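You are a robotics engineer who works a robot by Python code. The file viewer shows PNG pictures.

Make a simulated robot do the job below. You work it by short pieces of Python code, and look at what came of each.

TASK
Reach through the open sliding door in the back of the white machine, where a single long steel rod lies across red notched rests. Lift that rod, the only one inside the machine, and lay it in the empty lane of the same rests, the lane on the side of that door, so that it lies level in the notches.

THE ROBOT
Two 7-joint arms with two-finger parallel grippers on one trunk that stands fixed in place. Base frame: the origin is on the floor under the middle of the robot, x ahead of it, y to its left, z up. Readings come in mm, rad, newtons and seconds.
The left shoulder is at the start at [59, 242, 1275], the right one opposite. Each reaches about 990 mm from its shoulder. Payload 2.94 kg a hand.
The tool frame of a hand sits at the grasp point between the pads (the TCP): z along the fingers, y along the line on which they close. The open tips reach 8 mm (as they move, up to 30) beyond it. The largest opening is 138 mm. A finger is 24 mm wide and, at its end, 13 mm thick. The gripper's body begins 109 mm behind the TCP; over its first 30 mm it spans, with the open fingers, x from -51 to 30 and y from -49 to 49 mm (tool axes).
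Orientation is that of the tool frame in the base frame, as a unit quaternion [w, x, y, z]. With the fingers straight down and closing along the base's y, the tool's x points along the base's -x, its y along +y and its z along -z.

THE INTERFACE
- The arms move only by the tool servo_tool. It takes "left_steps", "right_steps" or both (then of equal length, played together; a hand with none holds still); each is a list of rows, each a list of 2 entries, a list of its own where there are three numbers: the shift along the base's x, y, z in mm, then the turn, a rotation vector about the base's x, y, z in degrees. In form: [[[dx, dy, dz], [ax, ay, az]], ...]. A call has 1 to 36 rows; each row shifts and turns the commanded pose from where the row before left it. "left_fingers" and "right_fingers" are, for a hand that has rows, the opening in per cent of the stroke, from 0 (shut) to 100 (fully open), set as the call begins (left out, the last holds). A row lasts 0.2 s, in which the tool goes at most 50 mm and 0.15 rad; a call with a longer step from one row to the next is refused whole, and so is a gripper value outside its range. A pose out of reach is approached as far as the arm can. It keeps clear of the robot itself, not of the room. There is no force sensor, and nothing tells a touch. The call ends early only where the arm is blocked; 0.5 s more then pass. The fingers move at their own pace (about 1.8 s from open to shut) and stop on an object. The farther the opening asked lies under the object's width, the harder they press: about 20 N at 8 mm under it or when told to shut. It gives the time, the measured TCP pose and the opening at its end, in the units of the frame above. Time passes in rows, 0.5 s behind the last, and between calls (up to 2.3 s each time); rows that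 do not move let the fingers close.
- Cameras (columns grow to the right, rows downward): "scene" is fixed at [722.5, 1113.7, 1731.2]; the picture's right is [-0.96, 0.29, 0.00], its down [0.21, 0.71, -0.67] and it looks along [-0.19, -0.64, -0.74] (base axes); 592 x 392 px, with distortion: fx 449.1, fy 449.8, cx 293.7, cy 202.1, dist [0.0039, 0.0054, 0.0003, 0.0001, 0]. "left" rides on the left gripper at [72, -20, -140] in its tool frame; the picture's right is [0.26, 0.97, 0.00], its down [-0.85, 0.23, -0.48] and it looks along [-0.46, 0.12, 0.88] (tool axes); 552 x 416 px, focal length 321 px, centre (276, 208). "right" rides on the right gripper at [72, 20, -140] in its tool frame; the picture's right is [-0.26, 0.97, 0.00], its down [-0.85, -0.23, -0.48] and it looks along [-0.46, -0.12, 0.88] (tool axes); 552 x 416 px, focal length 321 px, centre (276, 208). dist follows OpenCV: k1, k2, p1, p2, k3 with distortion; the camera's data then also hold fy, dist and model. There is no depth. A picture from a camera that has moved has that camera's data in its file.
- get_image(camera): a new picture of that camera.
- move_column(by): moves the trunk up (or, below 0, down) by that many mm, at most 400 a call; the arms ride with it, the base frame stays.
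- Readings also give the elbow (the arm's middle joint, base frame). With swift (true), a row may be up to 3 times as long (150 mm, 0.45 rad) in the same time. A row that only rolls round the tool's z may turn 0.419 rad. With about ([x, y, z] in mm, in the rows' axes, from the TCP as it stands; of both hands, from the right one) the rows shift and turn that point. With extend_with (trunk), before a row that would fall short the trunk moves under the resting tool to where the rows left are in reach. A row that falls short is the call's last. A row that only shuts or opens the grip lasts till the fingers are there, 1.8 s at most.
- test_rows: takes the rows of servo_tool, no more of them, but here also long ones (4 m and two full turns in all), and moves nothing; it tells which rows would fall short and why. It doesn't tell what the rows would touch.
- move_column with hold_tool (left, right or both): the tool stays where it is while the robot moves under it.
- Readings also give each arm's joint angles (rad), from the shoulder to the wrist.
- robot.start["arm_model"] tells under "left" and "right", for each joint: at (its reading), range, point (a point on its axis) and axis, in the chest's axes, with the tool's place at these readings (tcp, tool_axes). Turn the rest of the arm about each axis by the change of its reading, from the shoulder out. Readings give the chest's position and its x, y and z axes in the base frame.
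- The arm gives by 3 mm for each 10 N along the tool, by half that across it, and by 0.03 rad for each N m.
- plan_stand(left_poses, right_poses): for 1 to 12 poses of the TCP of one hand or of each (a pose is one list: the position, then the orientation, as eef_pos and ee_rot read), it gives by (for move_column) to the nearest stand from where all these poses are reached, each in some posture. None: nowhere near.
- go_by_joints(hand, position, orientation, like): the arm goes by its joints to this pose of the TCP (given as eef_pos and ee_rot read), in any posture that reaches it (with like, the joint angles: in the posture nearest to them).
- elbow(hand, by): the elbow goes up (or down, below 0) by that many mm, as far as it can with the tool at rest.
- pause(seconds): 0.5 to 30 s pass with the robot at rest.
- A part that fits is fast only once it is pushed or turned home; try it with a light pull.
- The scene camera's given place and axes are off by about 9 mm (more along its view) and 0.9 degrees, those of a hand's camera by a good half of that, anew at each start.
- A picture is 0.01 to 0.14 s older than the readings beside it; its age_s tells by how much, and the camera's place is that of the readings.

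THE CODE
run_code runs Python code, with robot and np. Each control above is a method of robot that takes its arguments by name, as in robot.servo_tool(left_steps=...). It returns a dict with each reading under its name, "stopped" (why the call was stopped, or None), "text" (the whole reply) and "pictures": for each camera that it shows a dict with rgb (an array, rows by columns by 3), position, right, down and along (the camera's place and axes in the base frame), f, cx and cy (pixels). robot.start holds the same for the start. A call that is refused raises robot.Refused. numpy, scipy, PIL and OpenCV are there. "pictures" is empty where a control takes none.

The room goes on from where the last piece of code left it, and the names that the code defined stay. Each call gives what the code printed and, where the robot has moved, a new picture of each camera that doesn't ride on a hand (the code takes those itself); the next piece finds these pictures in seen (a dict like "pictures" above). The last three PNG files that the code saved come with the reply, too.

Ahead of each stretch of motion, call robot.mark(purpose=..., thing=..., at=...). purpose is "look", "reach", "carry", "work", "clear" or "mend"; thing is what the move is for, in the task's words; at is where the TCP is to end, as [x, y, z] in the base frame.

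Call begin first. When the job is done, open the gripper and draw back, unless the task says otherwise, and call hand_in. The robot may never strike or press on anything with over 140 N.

Request:
begin()

```text
The code runs in /workdir/runs/start0.
time_s: 0.0
left_eef_pos: [376.3, 554.3, 1199.1]
left_ee_rot: [0.0, 0.0, 1.0, 0.0]
left_gripper_width: 137.9
left_joint angles: [1.682, 0.232, 1.365, 2.068, 1.272, 1.991, 1.098]
left_elbow: [433.8, 232.1, 1305.6]
right_eef_pos: [504.0, 78.7, 1151.8]
right_ee_rot: [-0.001, 0.0, 1.0, 0.001]
right_gripper_width: 137.9
right_joint angles: [1.824, 0.513, -1.286, 1.349, -1.325, 1.651, -1.913]
right_elbow: [422.7, -258.4, 1373.8]
trunk travel left (down, up): [-425.0, 309.0]
chest position: [16.9, -0.3, 1254.0]
chest axes: [[0.999, 0.0, -0.045], [0.0, 1.0, -0.0002], [0.045, 0.0002, 0.999]]
at 0 s; pictures: scene
```

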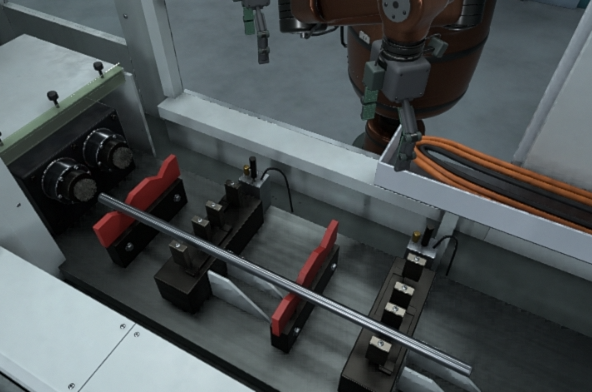

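```python
import numpy as np, cv2, json
from PIL import Image
s=robot.start
print(s.keys())
print(s['text'])
for k,v in s['pictures'].items():
    print(k,{a:(b if a!='rgb' else b.shape) for a,b in v.items()})
print(s['arm_model'])
P={}
for c in ['scene','left','right']:
    r=robot.get_image(camera=c)
    p=r['pictures'][c]; P[c]=p
    print(c,{a:(b if a!='rgb' else b.shape) for a,b in p.items()})
    Image.fromarray(p['rgb']).resize((p['rgb'].shape[1]*2,p['rgb'].shape[0]*2),Image.LANCZOS).save(f'{c}0.png')
```

```text
dict_keys(['stopped', 'text', 'time_s', 'left_eef_pos', 'left_ee_rot', 'left_gripper_width', 'left_joint angles', 'left_elbow', 'right_eef_pos', 'right_ee_rot', 'right_gripper_width', 'right_joint angles', 'right_elbow', 'trunk travel left (down, up)', 'chest position', 'chest axes', 'pictures', 'arm_model'])
time_s: 0.0
left_eef_pos: [376.3, 554.3, 1199.1]
left_ee_rot: [0.0, 0.0, 1.0, 0.0]
left_gripper_width: 137.9
left_joint angles: [1.682, 0.232, 1.365, 2.068, 1.272, 1.991, 1.098]
left_elbow: [433.8, 232.1, 1305.6]
right_eef_pos: [504.0, 78.7, 1151.8]
right_ee_rot: [-0.001, 0.0, 1.0, 0.001]
right_gripper_width: 137.9
right_joint angles: [1.824, 0.513, -1.286, 1.349, -1.325, 1.651, -1.913]
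right_elbow: [422.7, -258.4, 1373.8]
trunk travel left (down, up): [-425.0, 309.0]
chest position: [16.9, -0.3, 1254.0]
chest axes: [[0.999, 0.0, -0.045], [0.0, 1.0, -0.0002], [0.045, 0.0002, 0.999]]
scene {'position': array([ 722.5, 1113.7, 1731.2]), 'right': array([-0.9585,  0.2851,  0.    ]), 'down': array([ 0.2121,  0.7133, -0.668 ]), 'along': array([-0.1904, -0.6402, -0.7442]), 'f': 449.1, 'cx': 293.7, 'cy': 202.1, 'fy': 449.8, 'dist': array([0.0039, 0.0054, 0.0003, 0.0001, 0.    ]), 'model': 'radial', 'age_s': 0.045, 'rgb': (392, 592, 3)}
right {'position': array([ 431.8,   98.1, 1292.3]), 'right': array([0.2624, 0.965 , 0.0016]), 'down': array([ 0.8495, -0.2318,  0.4739]), 'along': array([ 0.4576, -0.1229, -0.8806]), 'f': 321.1, 'cx': 276.0, 'cy': 208.0, 'age_s': 0.054, 'rgb': (416, 552, 3)}
left {'position': array([ 303.9,  533.6, 1336.6]), 'right': array([-2.623e-01,  9.650e-01, -7.000e-04]), 'down': array([0.8482, 0.2309, 0.4767]), 'along': array([ 0.4601,  0.1244, -0.8791]), 'f': 321.1, 'cx': 276.0, 'cy': 208.0, 'age_s': 0.037, 'rgb': (416, 552, 3)}
{'left': {'at': [1.6818, 0.23143, 1.3652, 2.06734, 1.27269, 1.99194, 1.09764], 'range': [[-1.15192, 2.96706], [-0.40143, 2.56563], [-2.56563, 2.56563], [0.03491, 2.51327], [-2.86234, 2.86234], [-2.00713, 2.00713], [-3.00197, 3.00197]], 'point': [[19.6, 174.6, 0.1], [41.3, 241.4, 23.3], [152.6, 230.4, 33.0], [413.9, 232.2, 70.9], [394.2, 332.5, 123.8], [350.5, 553.2, 218.1], [352.9, 553.2, 163.1]], 'axis': [[0.0001, -0.9553, -0.2958], [-0.1111, -0.2939, 0.9494], [-0.9915, 0.0981, -0.0856], [-0.1226, -0.4819, 0.8676], [0.4338, -0.8123, -0.3899], [-0.8893, -0.4556, -0.0402], [-0.045, -0.0003, 0.999]], 'slides': [False, False, False, False, False, False, False], 'tcp': [362.0, 553.3, -38.7], 'tool_axes': [[-0.999, 0.0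, -0.045], [0.0, 1.0, 0.0003], [0.045, 0.0003, -0.999]]}, 'right': {'at': [1.82335, 0.51278, -1.28561, 1.34914, -1.3247, 1.65021, -1.91306], 'range': [[-1.15192, 2.96706], [-0.40143, 2.56563], [-2.56563, 2.56563], [0.03491, 2.51327], [-2.86234, 2.86234], [-2.00713, 2.00713], [-3.00197, 3.00197]], 'point': [[19.6, -175.2, 0.0], [40.7, -241.1, 26.1], [147.0, -255.7, 59.4], [399.0, -258.2, 138.0], [464.0, -165.3, 157.5], [480.1, 77.3, 177.4], [482.5, 77.4, 122.5]], 'axis': [[-0.0001, -0.9554, 0.2953], [0.2502, -0.2859, -0.925], [0.9463, -0.1296, 0.2961], [-0.2977, 0.0072, 0.9546], [0.3308, 0.9388, 0.096], [-0.9411, 0.3358, -0.0408], [0.0441, 0.0021, -0.999]], 'slides': [False, False, False, False, False, False, False], 'tcp': [491.4, 77.8, -79.3], 'tool_axes': [[-0.999, 0.0002, -0.0441], [0.0001, 1.0, 0.0021], [0.0441, 0.0021, -0.999]]}}
scene {'position': array([ 722.5, 1113.7, 1731.2]), 'right': array([-0.9585,  0.2851,  0.    ]), 'down': array([ 0.2121,  0.7133, -0.668 ]), 'along': array([-0.1904, -0.6402, -0.7442]), 'f': 449.1, 'cx': 293.7, 'cy': 202.1, 'fy': 449.8, 'dist': array([0.0039, 0.0054, 0.0003, 0.0001, 0.    ]), 'model': 'radial', 'age_s': 0.045, 'rgb': (392, 592, 3)}
left {'position': array([ 303.9,  533.6, 1336.6]), 'right': array([-2.623e-01,  9.650e-01, -7.000e-04]), 'down': array([0.8482, 0.2309, 0.4767]), 'along': array([ 0.4601,  0.1244, -0.8791]), 'f': 321.1, 'cx': 276.0, 'cy': 208.0, 'age_s': 0.037, 'rgb': (416, 552, 3)}
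right {'position': array([ 431.8,   98.1, 1292.3]), 'right': array([0.2624, 0.965 , 0.0016]), 'down': array([ 0.8495, -0.2318,  0.4739]), 'along': array([ 0.4576, -0.1229, -0.8806]), 'f': 321.1, 'cx': 276.0, 'cy': 208.0, 'age_s': 0.054, 'rgb': (416, 552, 3)}
at 0 s; pictures: scene0.png, left0.png, right0.png
```

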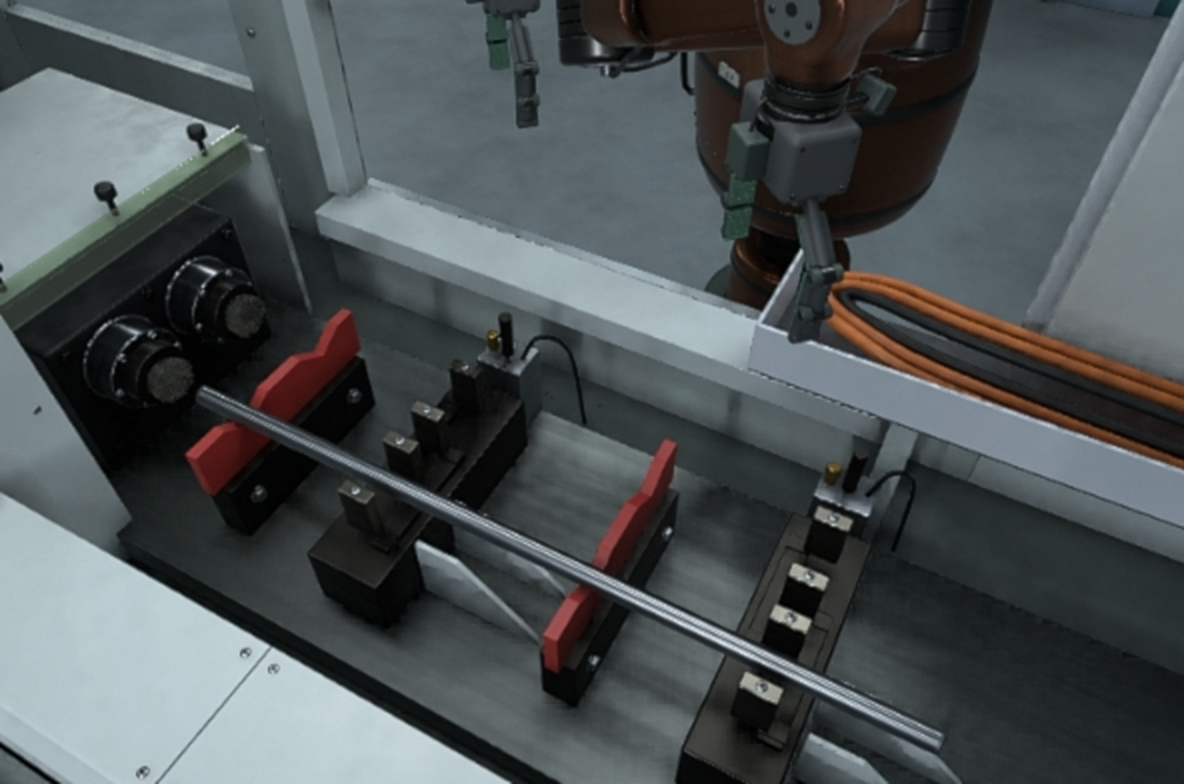

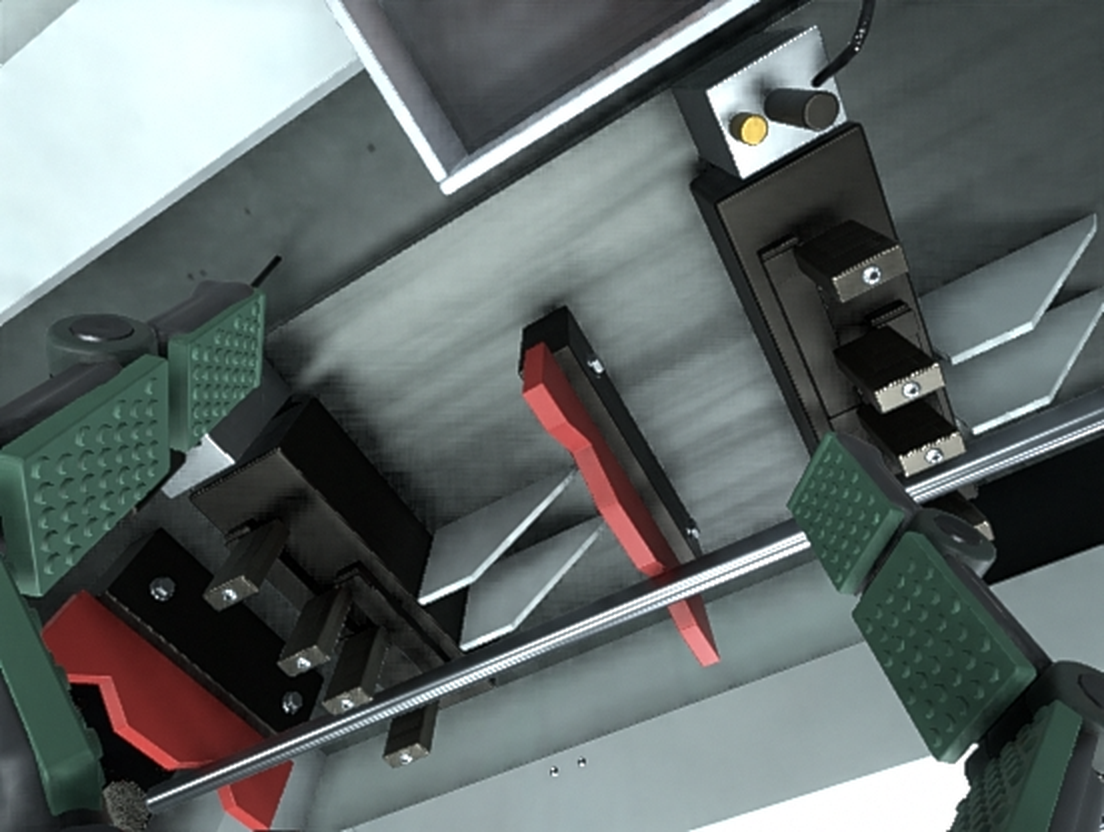

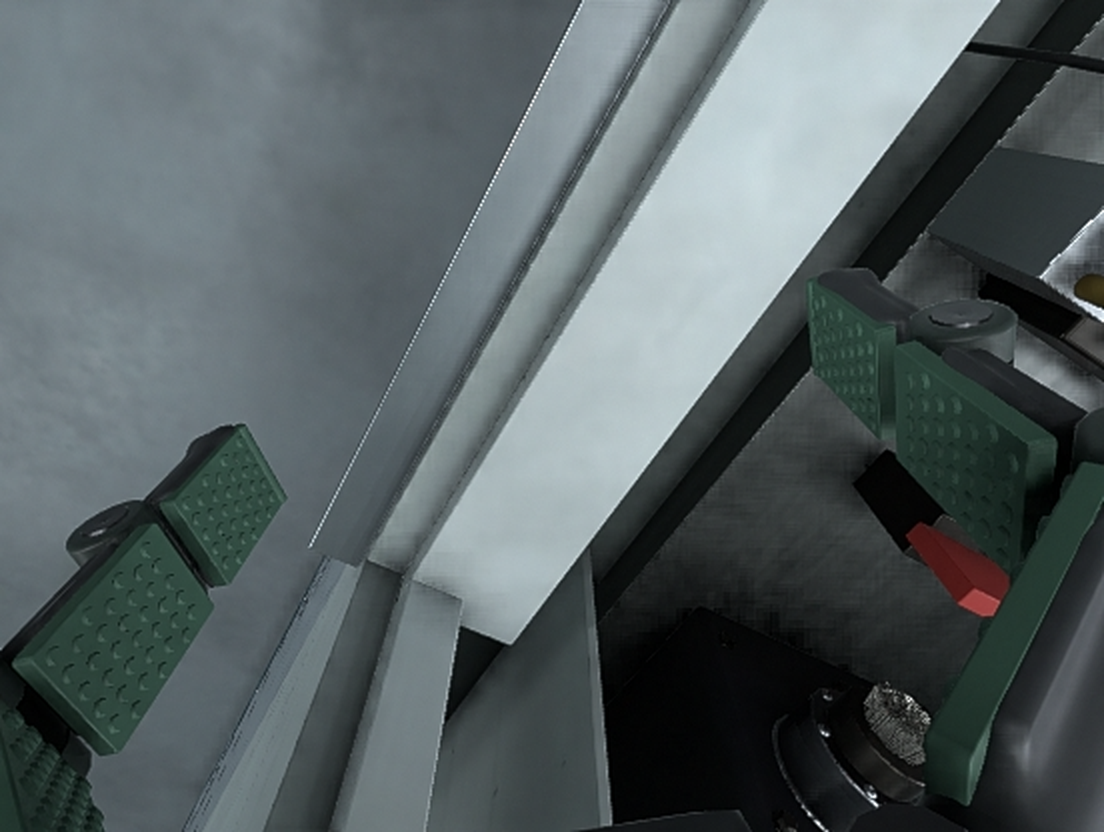

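```python
def crop(p,x0,y0,x1,y1,k,name,gamma=1.0,grid=20):
    im=p['rgb'][y0:y1,x0:x1].astype(float)/255
    im=(np.clip(im,0,1)**gamma*255).astype(np.uint8)
    im=cv2.resize(im,None,fx=k,fy=k,interpolation=cv2.INTER_CUBIC)
    im=np.ascontiguousarray(im)
    for x in range((x0//grid+1)*grid,x1,grid):
        X=int((x-x0+0.5)*k); cv2.line(im,(X,0),(X,8),(255,255,0),1); cv2.putText(im,str(x),(X-12,20),0,0.4,(255,255,0),1)
    for y in range((y0//grid+1)*grid,y1,grid):
        Y=int((y-y0+0.5)*k); cv2.line(im,(0,Y),(8,Y),(255,255,0),1); cv2.putText(im,str(y),(10,Y+4),0,0.4,(255,255,0),1)
    Image.fromarray(im).save(name)
crop(P['scene'],70,130,290,330,5,'a.png',0.7)
crop(P['scene'],250,200,490,392,5,'b.png',0.7)
crop(P['left'],0,130,400,416,3,'c.png',0.7)
```

```text
at 0 s; pictures: a.png, b.png, c.png
```

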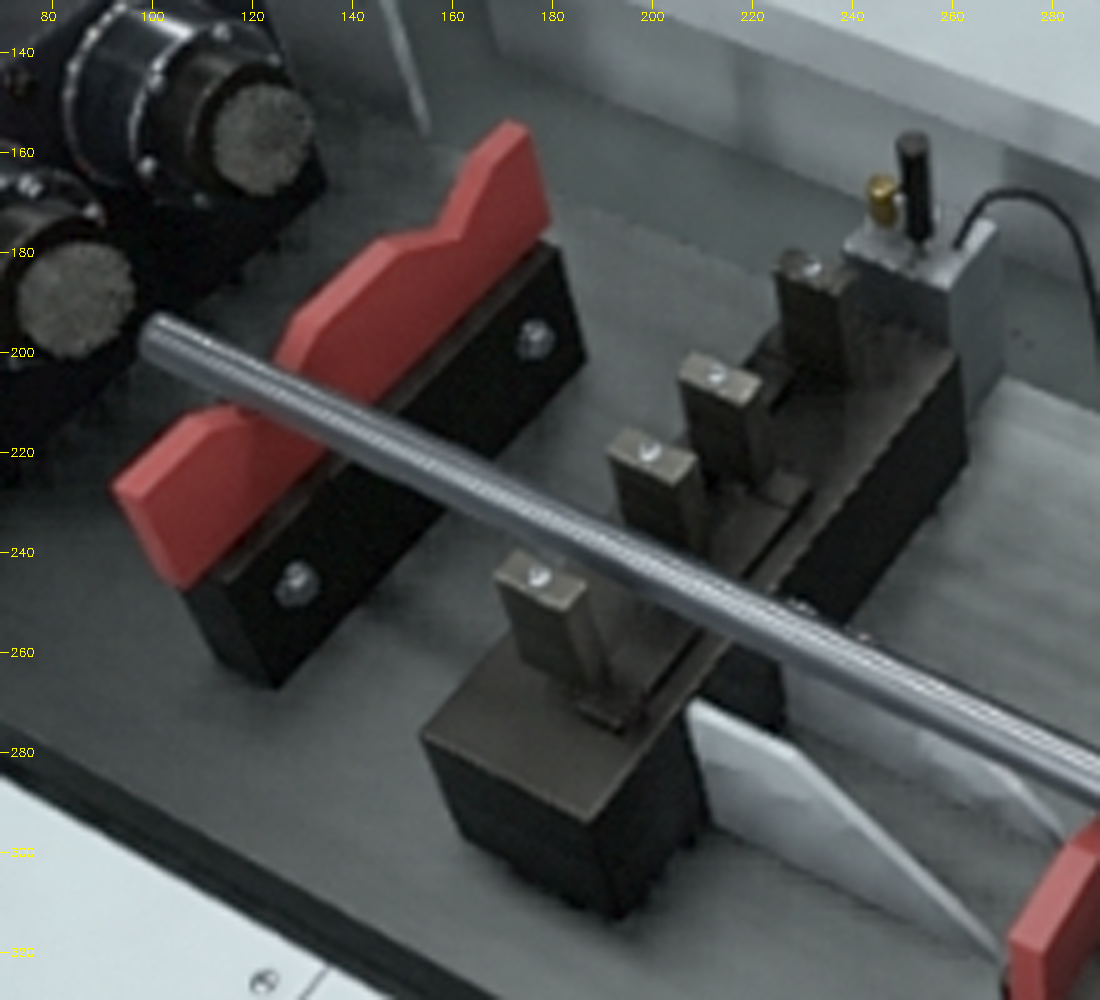

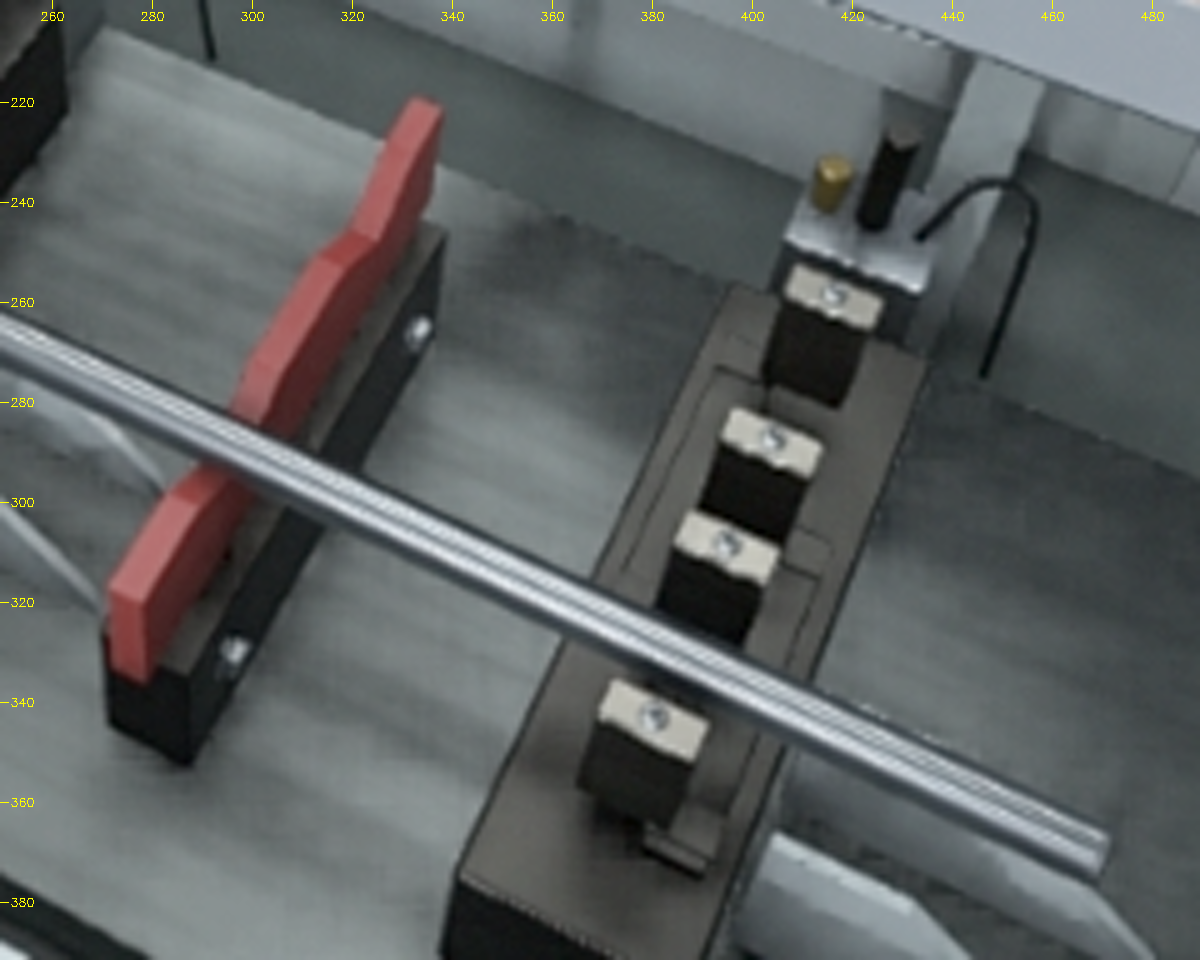

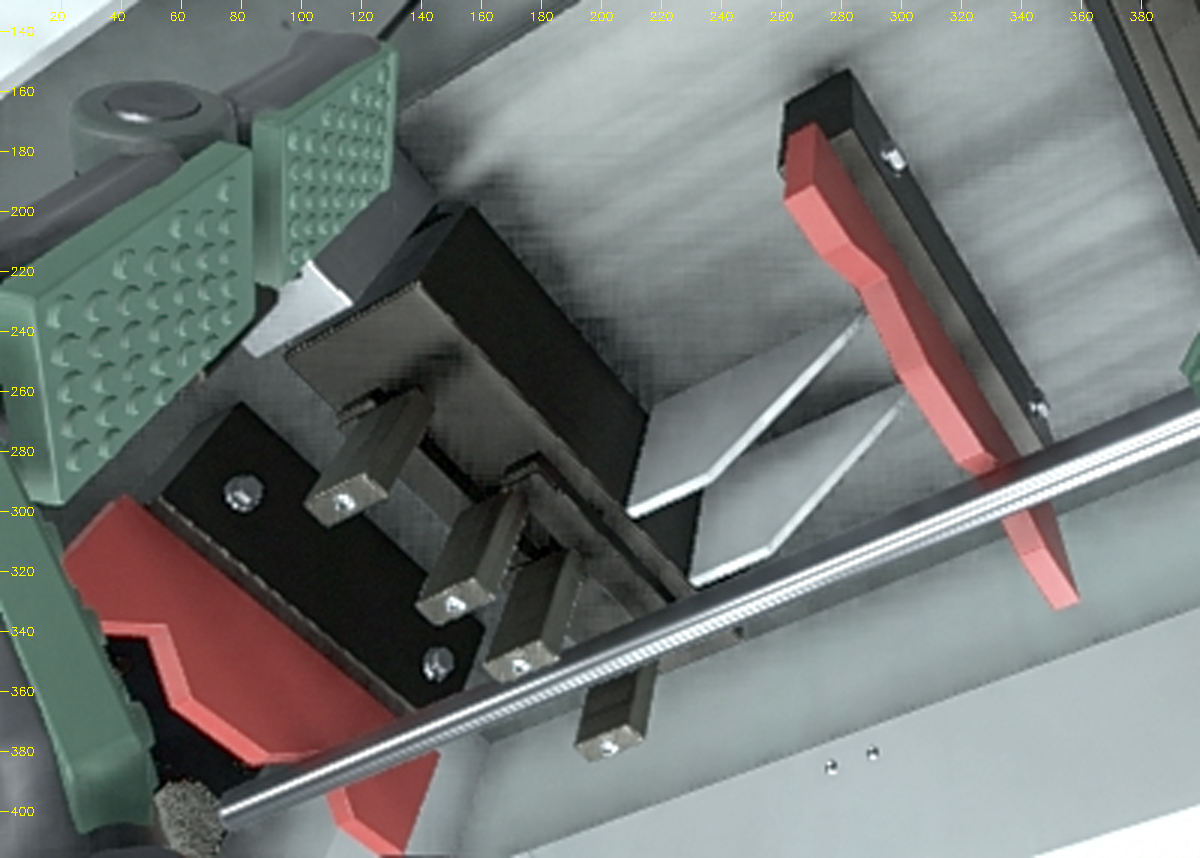

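```python
def ray(p,uv):
    u,v=uv
    if 'dist' in p:
        K=np.array([[p['f'],0,p['cx']],[0,p.get('fy',p['f']),p['cy']],[0,0,1]])
        x,y=cv2.undistortPoints(np.array([[[u,v]]],float),K,np.array(p['dist'])).ravel()
    else:
        x,y=(u-p['cx'])/p['f'],(v-p['cy'])/p['f']
    d=x*np.array(p['right'])+y*np.array(p['down'])+np.array(p['along'])
    return np.array(p['position'],float),d/np.linalg.norm(d)
def proj(p,X):
    d=np.array(X,float)-p['position']
    x,y,z=d@p['right'],d@p['down'],d@p['along']
    x/=z;y/=z
    if 'dist' in p:
        k1,k2,p1,p2,k3=p['dist'];r2=x*x+y*y;g=1+k1*r2+k2*r2*r2
        x,y=x*g+2*p1*x*y+p2*(r2+2*x*x),y*g+p1*(r2+2*y*y)+2*p2*x*y
    return np.array([p['f']*x+p['cx'],p.get('fy',p['f'])*y+p['cy']])
def tri(obs):
    A=np.zeros((3,3));b=np.zeros(3);rs=[ray(p,uv) for p,uv in obs]
    for o,d in rs:
        M=np.eye(3)-np.outer(d,d);A+=M;b+=M@o
    X=np.linalg.solve(A,b)
    return X,[np.linalg.norm(np.cross(X-o,d)) for o,d in rs]
def onz(p,uv,z):
    o,d=ray(p,uv);return o+d*(z-o[2])/d[2]
a=lambda X,Y:(X/5+70-.5,Y/5+130-.5)
b=lambda X,Y:(X/5+250-.5,Y/5+200-.5)
c=lambda X,Y:(X/3-.5,Y/3+130-.5)
h=lambda X,Y:(X/2-.5,Y/2-.5)
F={
'A1':(a(812,268),c(343,503)),'A2':(a(716,377),c(455,604)),'A3':(a(648,452),c(520,665)),'A4':(a(538,577),c(609,748)),
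'R1b1':(a(535,340),c(243,493)),'R1b2':(a(295,583),c(437,663)),
'R2b1':(b(418,331),c(893,157)),'R2b2':(b(233,651),c(1038,406)),
'B1':(b(834,295),h(871,274)),'B2':(b(772,438),h(911,389)),'B3':(b(727,544),h(934,456)),
'brass':(b(833,165),h(752,130)),'cyl':(b(902,135),h(820,109)),
'rodend':(a(150,335),c(222,812)),
'R2notchL':(b(347,231),c(860,288)),'R2notchR':(b(376,241),c(886,278)),
'R2tipL':(b(417,97),c(784,199)),'R2tipR':(b(442,107),c(812,184)),
'R2farL':(b(110,589),c(1054,609)),'R2farR':(b(143,601),c(1079,600)),
'R1notchR':(a(462,241),c(166,624)),
'tray':(h(757,322),h(445,190)),
}
for k,(u,v) in F.items():
    X,e=tri([(P['scene'],u),(P['left'],v)]);print(k,X.round(1),np.round(e,1))
```

```text
A1 [ 655.6  407.1 1019. ] [0.6 0.6]
A2 [ 707.2  459.9 1019.5] [0.3 0.3]
A3 [ 740.8  494.4 1021.1] [0. 0.]
A4 [ 791.4  546.8 1022.8] [0. 0.]
R1b1 [787.2 305.  906.7] [1.1 1.1]
R1b2 [908.2 427.3 908.9] [0.3 0.3]
R2b1 [480.6 610.9 908. ] [2.8 2.8]
R2b2 [602.  732.3 911.5] [2.4 2.4]
B1 [ 352.9  708.6 1019.2] [4.1 4.1]
B2 [ 404.3  760.  1020.8] [4. 4.]
B3 [ 438.8  794.7 1021.5] [3.8 3.8]
brass [307.8 632.7 990.2] [4.6 4.6]
cyl [ 292.3  648.2 1023.7] [4.7 4.7]
rodend [944.  340.1 998.6] [3.3 3.3]
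R2notchL [513.5 601.6 981.5] [2.8 2.8]
R2notchR [504.4 610.8 983.4] [2.5 2.5]
R2tipL [ 469.3  558.3 1003.1] [2.1 2.1]
R2tipR [ 460.7  566.8 1003. ] [2.6 2.6]
R2farL [ 651.3  741.4 1006.5] [1.5 1.5]
R2farR [ 641.2  750.  1007.7] [1.8 1.8]
R1notchR [806.8 305.9 983.7] [1.9 1.9]
tray [ 354.4  503.3 1090.2] [3.1 3.1]
at 0 s; pictures: none, as the robot has not moved
```

```python
ang=np.radians(45.1)
V=np.array([np.cos(ang),np.sin(ang),0]);U=np.array([-np.sin(ang),np.cos(ang),0]);Z=np.array([0,0,1.])
M=lambda X:np.array([X@U,X@V,X[2]])
B=lambda u,v,z:u*U+v*V+z*Z
for k,(u,v) in F.items():
    X,e=tri([(P['scene'],u),(P['left'],v)]);print(k,M(X).round(1))
print('ends',M(onz(P['scene'],a(150,335),998)),M(onz(P['scene'],b(1103,853),998)))
# sill
X,e=tri([(P['scene'],h(316,211)),(P['right'],h(511,644))]);print('sill corner',M(X),e)
X2,e=tri([(P['scene'],h(346,196)),(P['right'],h(462,599))]);print('jamb',M(X2),e)
X2,e=tri([(P['scene'],h(368,178)),(P['right'],h(412,580))]);print('jamb',M(X2),e)
for z in [900,950,X[2],1050]: print('door edge',z,M(onz(P['scene'],h(1030,322),z)))
for k in ['left_eef_pos','left_elbow','right_eef_pos','right_elbow']: print(k,M(np.array(s[k])))
crop(P['scene'],85,180,135,220,20,'a.png',0.7,5)
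crop(P['scene'],435,345,485,385,20,'b.png',0.7,5)
crop(P['left'],50,370,130,416,14,'c.png',0.7,5)
from scipy.spatial.transform import Rotation as Rot
def q_of(R): x,y,z,w=Rot.from_matrix(R).as_quat(); return [w,x,y,z]
def R_of(q): return Rot.from_quat([q[1],q[2],q[3],q[0]]).as_matrix()
p0=np.array(s['left_eef_pos'])
g=B(0,910,1005)
r=robot.test_rows(left_steps=[[list(B(0,910,1130)-p0),[0,0,-44.9]],[[0,0,-125],[0,0,0]],[[0,0,70],[0,0,0]],[list(-122*V),[0,0,0]],[[0,0,-70],[0,0,0]]])
print(r['text'])
```

```text
A1 [-177.   751.1 1019. ]
A2 [-176.3  824.9 1019.5]
A3 [-175.7  873.1 1021.1]
A4 [-174.6  946.  1022.8]
R1b1 [-342.3  771.7  906.7]
R1b2 [-341.8  943.7  908.9]
R2b1 [ 90.8 772.  908. ]
R2b2 [ 90.5 943.6 911.5]
B1 [ 250.2  751.  1019.2]
B2 [ 250.1  823.7 1020.8]
B3 [ 250.1  872.7 1021.5]
brass [228.6 665.4 990.2]
cyl [ 250.5  665.5 1023.7]
rodend [-428.6  907.3  998.6]
R2notchL [ 60.9 788.7 981.5]
R2notchR [ 73.8 788.7 983.4]
R2tipL [  61.6  726.7 1003.1]
R2tipR [  73.7  726.7 1003. ]
R2farL [  62.   984.9 1006.5]
R2farR [  75.2  983.9 1007.7]
R1notchR [-355.6  786.2  983.7]
tray [ 104.3  606.7 1090.2]
ends [-424.87618443  909.29812618  998.        ] [392.23018501 907.72764409 998.        ]
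sill corner [-584.40024986  535.97597812  947.76741943] [np.float64(2.0903234963768993), np.float64(2.0903234963767368)]
jamb [-567.61204804  485.49437951  945.57687161] [np.float64(4.999121358318272), np.float64(4.999121358318222)]
jamb [-557.61313383  443.99016896  956.12101291] [np.float64(4.016720314804561), np.float64(4.016720314804616)]
door edge 900 [374.77811567 225.30656683 900.        ]
door edge 950 [368.73718207 289.88571266 950.        ]
door edge 947.7674194272032 [369.00691949 287.00214973 947.76741943]
door edge 1050 [ 356.65531487  419.04400432 1050.        ]
left_eef_pos [ 124.71633069  658.2522441  1199.1       ]
left_elbow [-143.44503005  470.6127637  1305.6       ]
right_eef_pos [-301.4511856   411.50561685 1151.8       ]
right_elbow [-481.81246327  115.33689886 1373.8       ]
every row is in reach
at 0 s; pictures: scene, a.png, b.png, c.png
```

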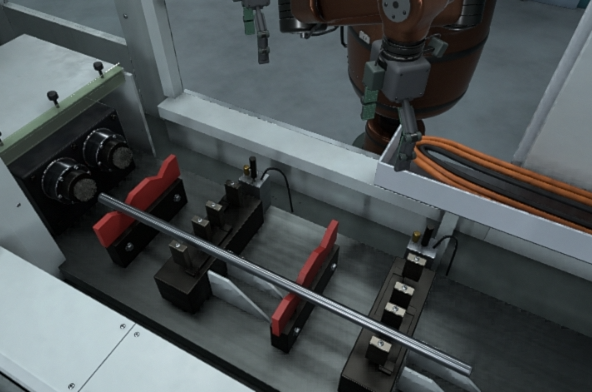

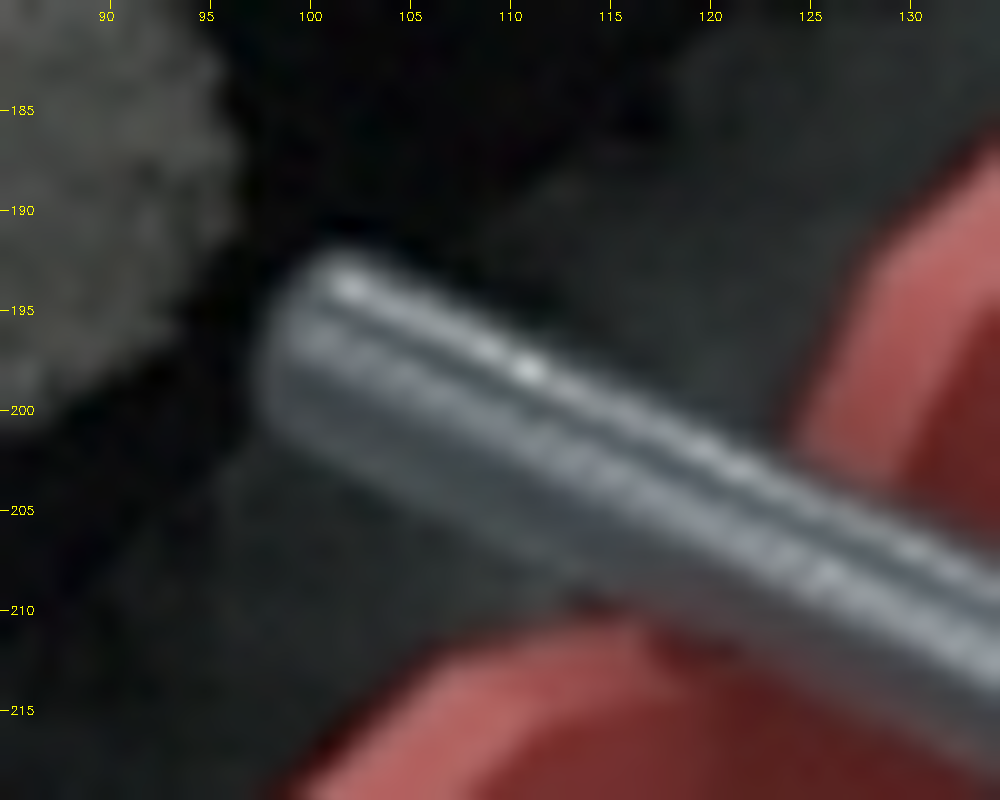

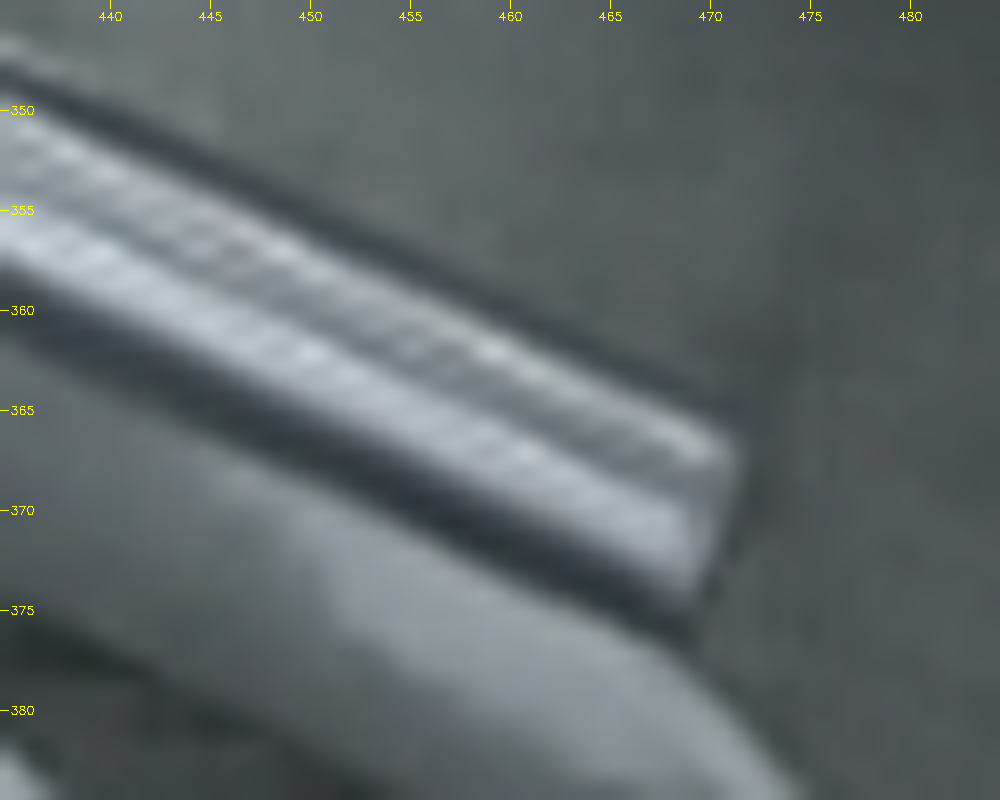

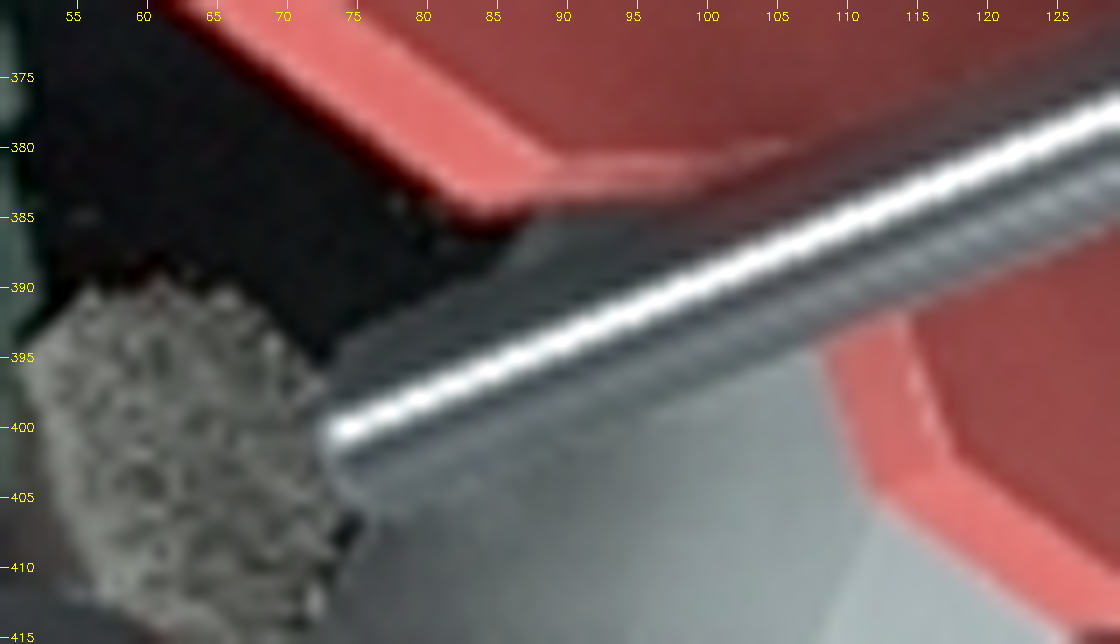

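```python
def ease(n):
    t=np.linspace(0,1,n+1); return 0.5-0.5*np.cos(np.pi*t)
def line_rows(d,rv,n):
    w=np.diff(ease(n)); return [[list(map(float,np.array(d)*k)),list(map(float,np.array(rv)*k))] for k in w]
def show(r):
    p=np.array(r['left_eef_pos']);R=R_of(r['left_ee_rot'])
    print('stopped',r['stopped'],'t',r['time_s'],'uvz',M(p).round(1),'w',r['left_gripper_width'])
    print(' tool x',M(R[:,0]).round(4),'y',M(R[:,1]).round(4),'z',M(R[:,2]).round(4))
    print(' joints',r['left_joint angles'],'elbow',M(np.array(r['left_elbow'])).round(0),'chest',r['chest position'])
hov=B(-16,909,1085)
rows=line_rows(hov-p0,[0,0,-44.9],12)
print(robot.test_rows(left_steps=rows)['text'])
robot.mark(purpose='reach',thing='steel rod',at=[float(x) for x in B(-16,909,1008)])
r=robot.servo_tool(left_steps=rows,left_fingers=45)
show(r); r1=r
L1=robot.get_image(camera='left')['pictures']['left']
print({k:v for k,v in L1.items() if k!='rgb'})
crop(L1,0,0,552,416,2,'a.png',0.8,50)
```

```text
every row is in reach
stopped None t 3.0 uvz [ -16.8  909.2 1085.5] w 62.0
 tool x [ 1.     -0.0022  0.0022] y [ 0.0022  1.     -0.0052] z [ 0.0022 -0.0052 -1.    ]
 joints [1.637, 0.593, 1.824, 0.836, 1.513, 1.667, 1.258] elbow [ -31.  551. 1309.] chest [17.6, 0.1, 1250.1]
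{'position': array([ 589.1,  669.1, 1225.3]), 'right': array([ 0.4944,  0.8693, -0.0051]), 'down': array([ 0.7659, -0.4328,  0.4755]), 'along': array([ 0.4111, -0.239 , -0.8797]), 'f': 321.1, 'cx': 276.0, 'cy': 208.0, 'age_s': 0.028}
at 3 s; pictures: scene, a.png
```

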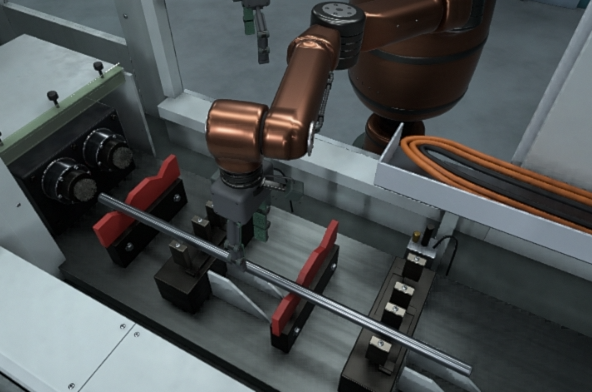

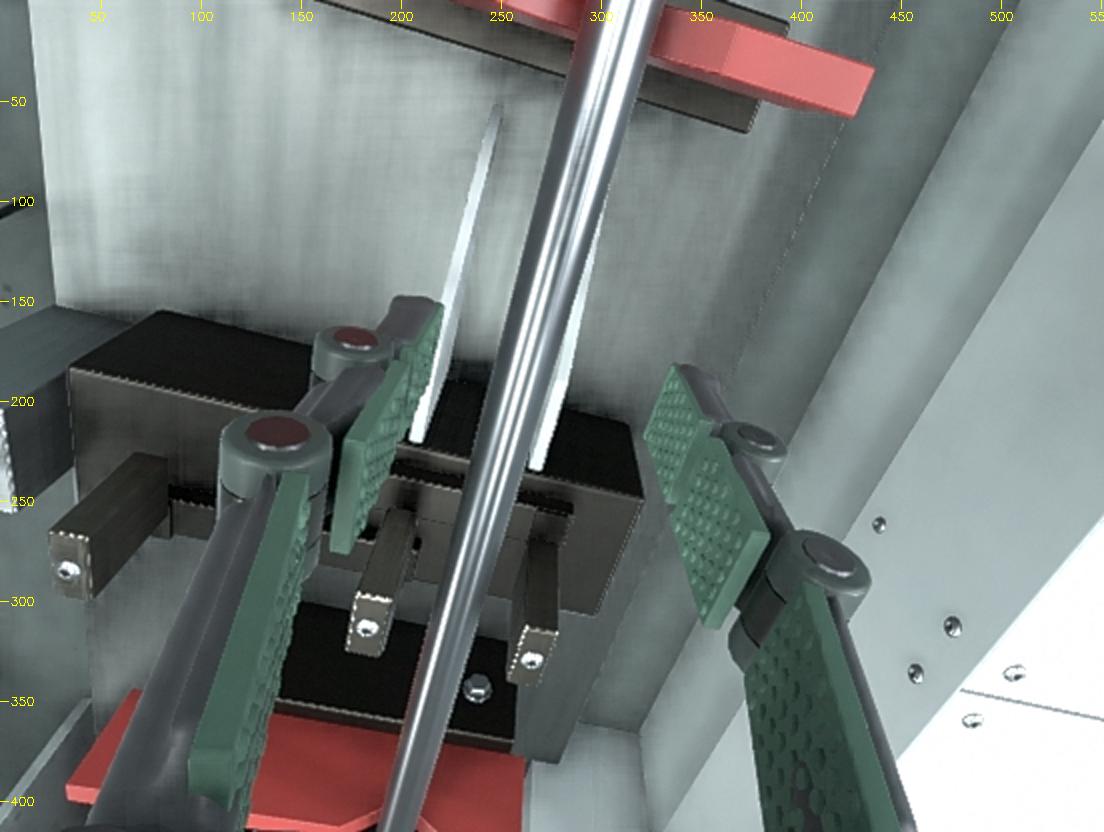

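```python
S1=seen['scene']
crop(L1,130,130,400,330,4,'a.png',0.8,10)
crop(L1,220,0,450,100,5,'b.png',0.8,10)
crop(S1,200,160,320,290,8,'c.png',0.6,10)
for k,(u,v) in F.items():
    X,e=tri([(P['scene'],u),(P['left'],v)]);print(k,((proj(L1,X)+.5)*2).round(0))
```

```text
A1 [ 94. 574.]
A2 [272. 608.]
A3 [381. 631.]
A4 [541. 664.]
R1b1 [243. 643.]
R1b2 [483. 690.]
R2b1 [ 288. -123.]
R2b2 [705.  15.]
B1 [ -147. -2127.]
B2 [  465. -1755.]
B3 [  817. -1538.]
brass [ -537. -1586.]
cyl [-1193. -2929.]
rodend [387. 881.]
R2notchL [248. -48.]
R2notchR [ 248. -100.]
R2tipL [ -21. -139.]
R2tipR [ -28. -196.]
R2farL [856. 136.]
R2farR [876.  90.]
R1notchR [211. 762.]
tray [-2135. -1368.]
at 3 s; pictures: a.png, b.png, c.png
```

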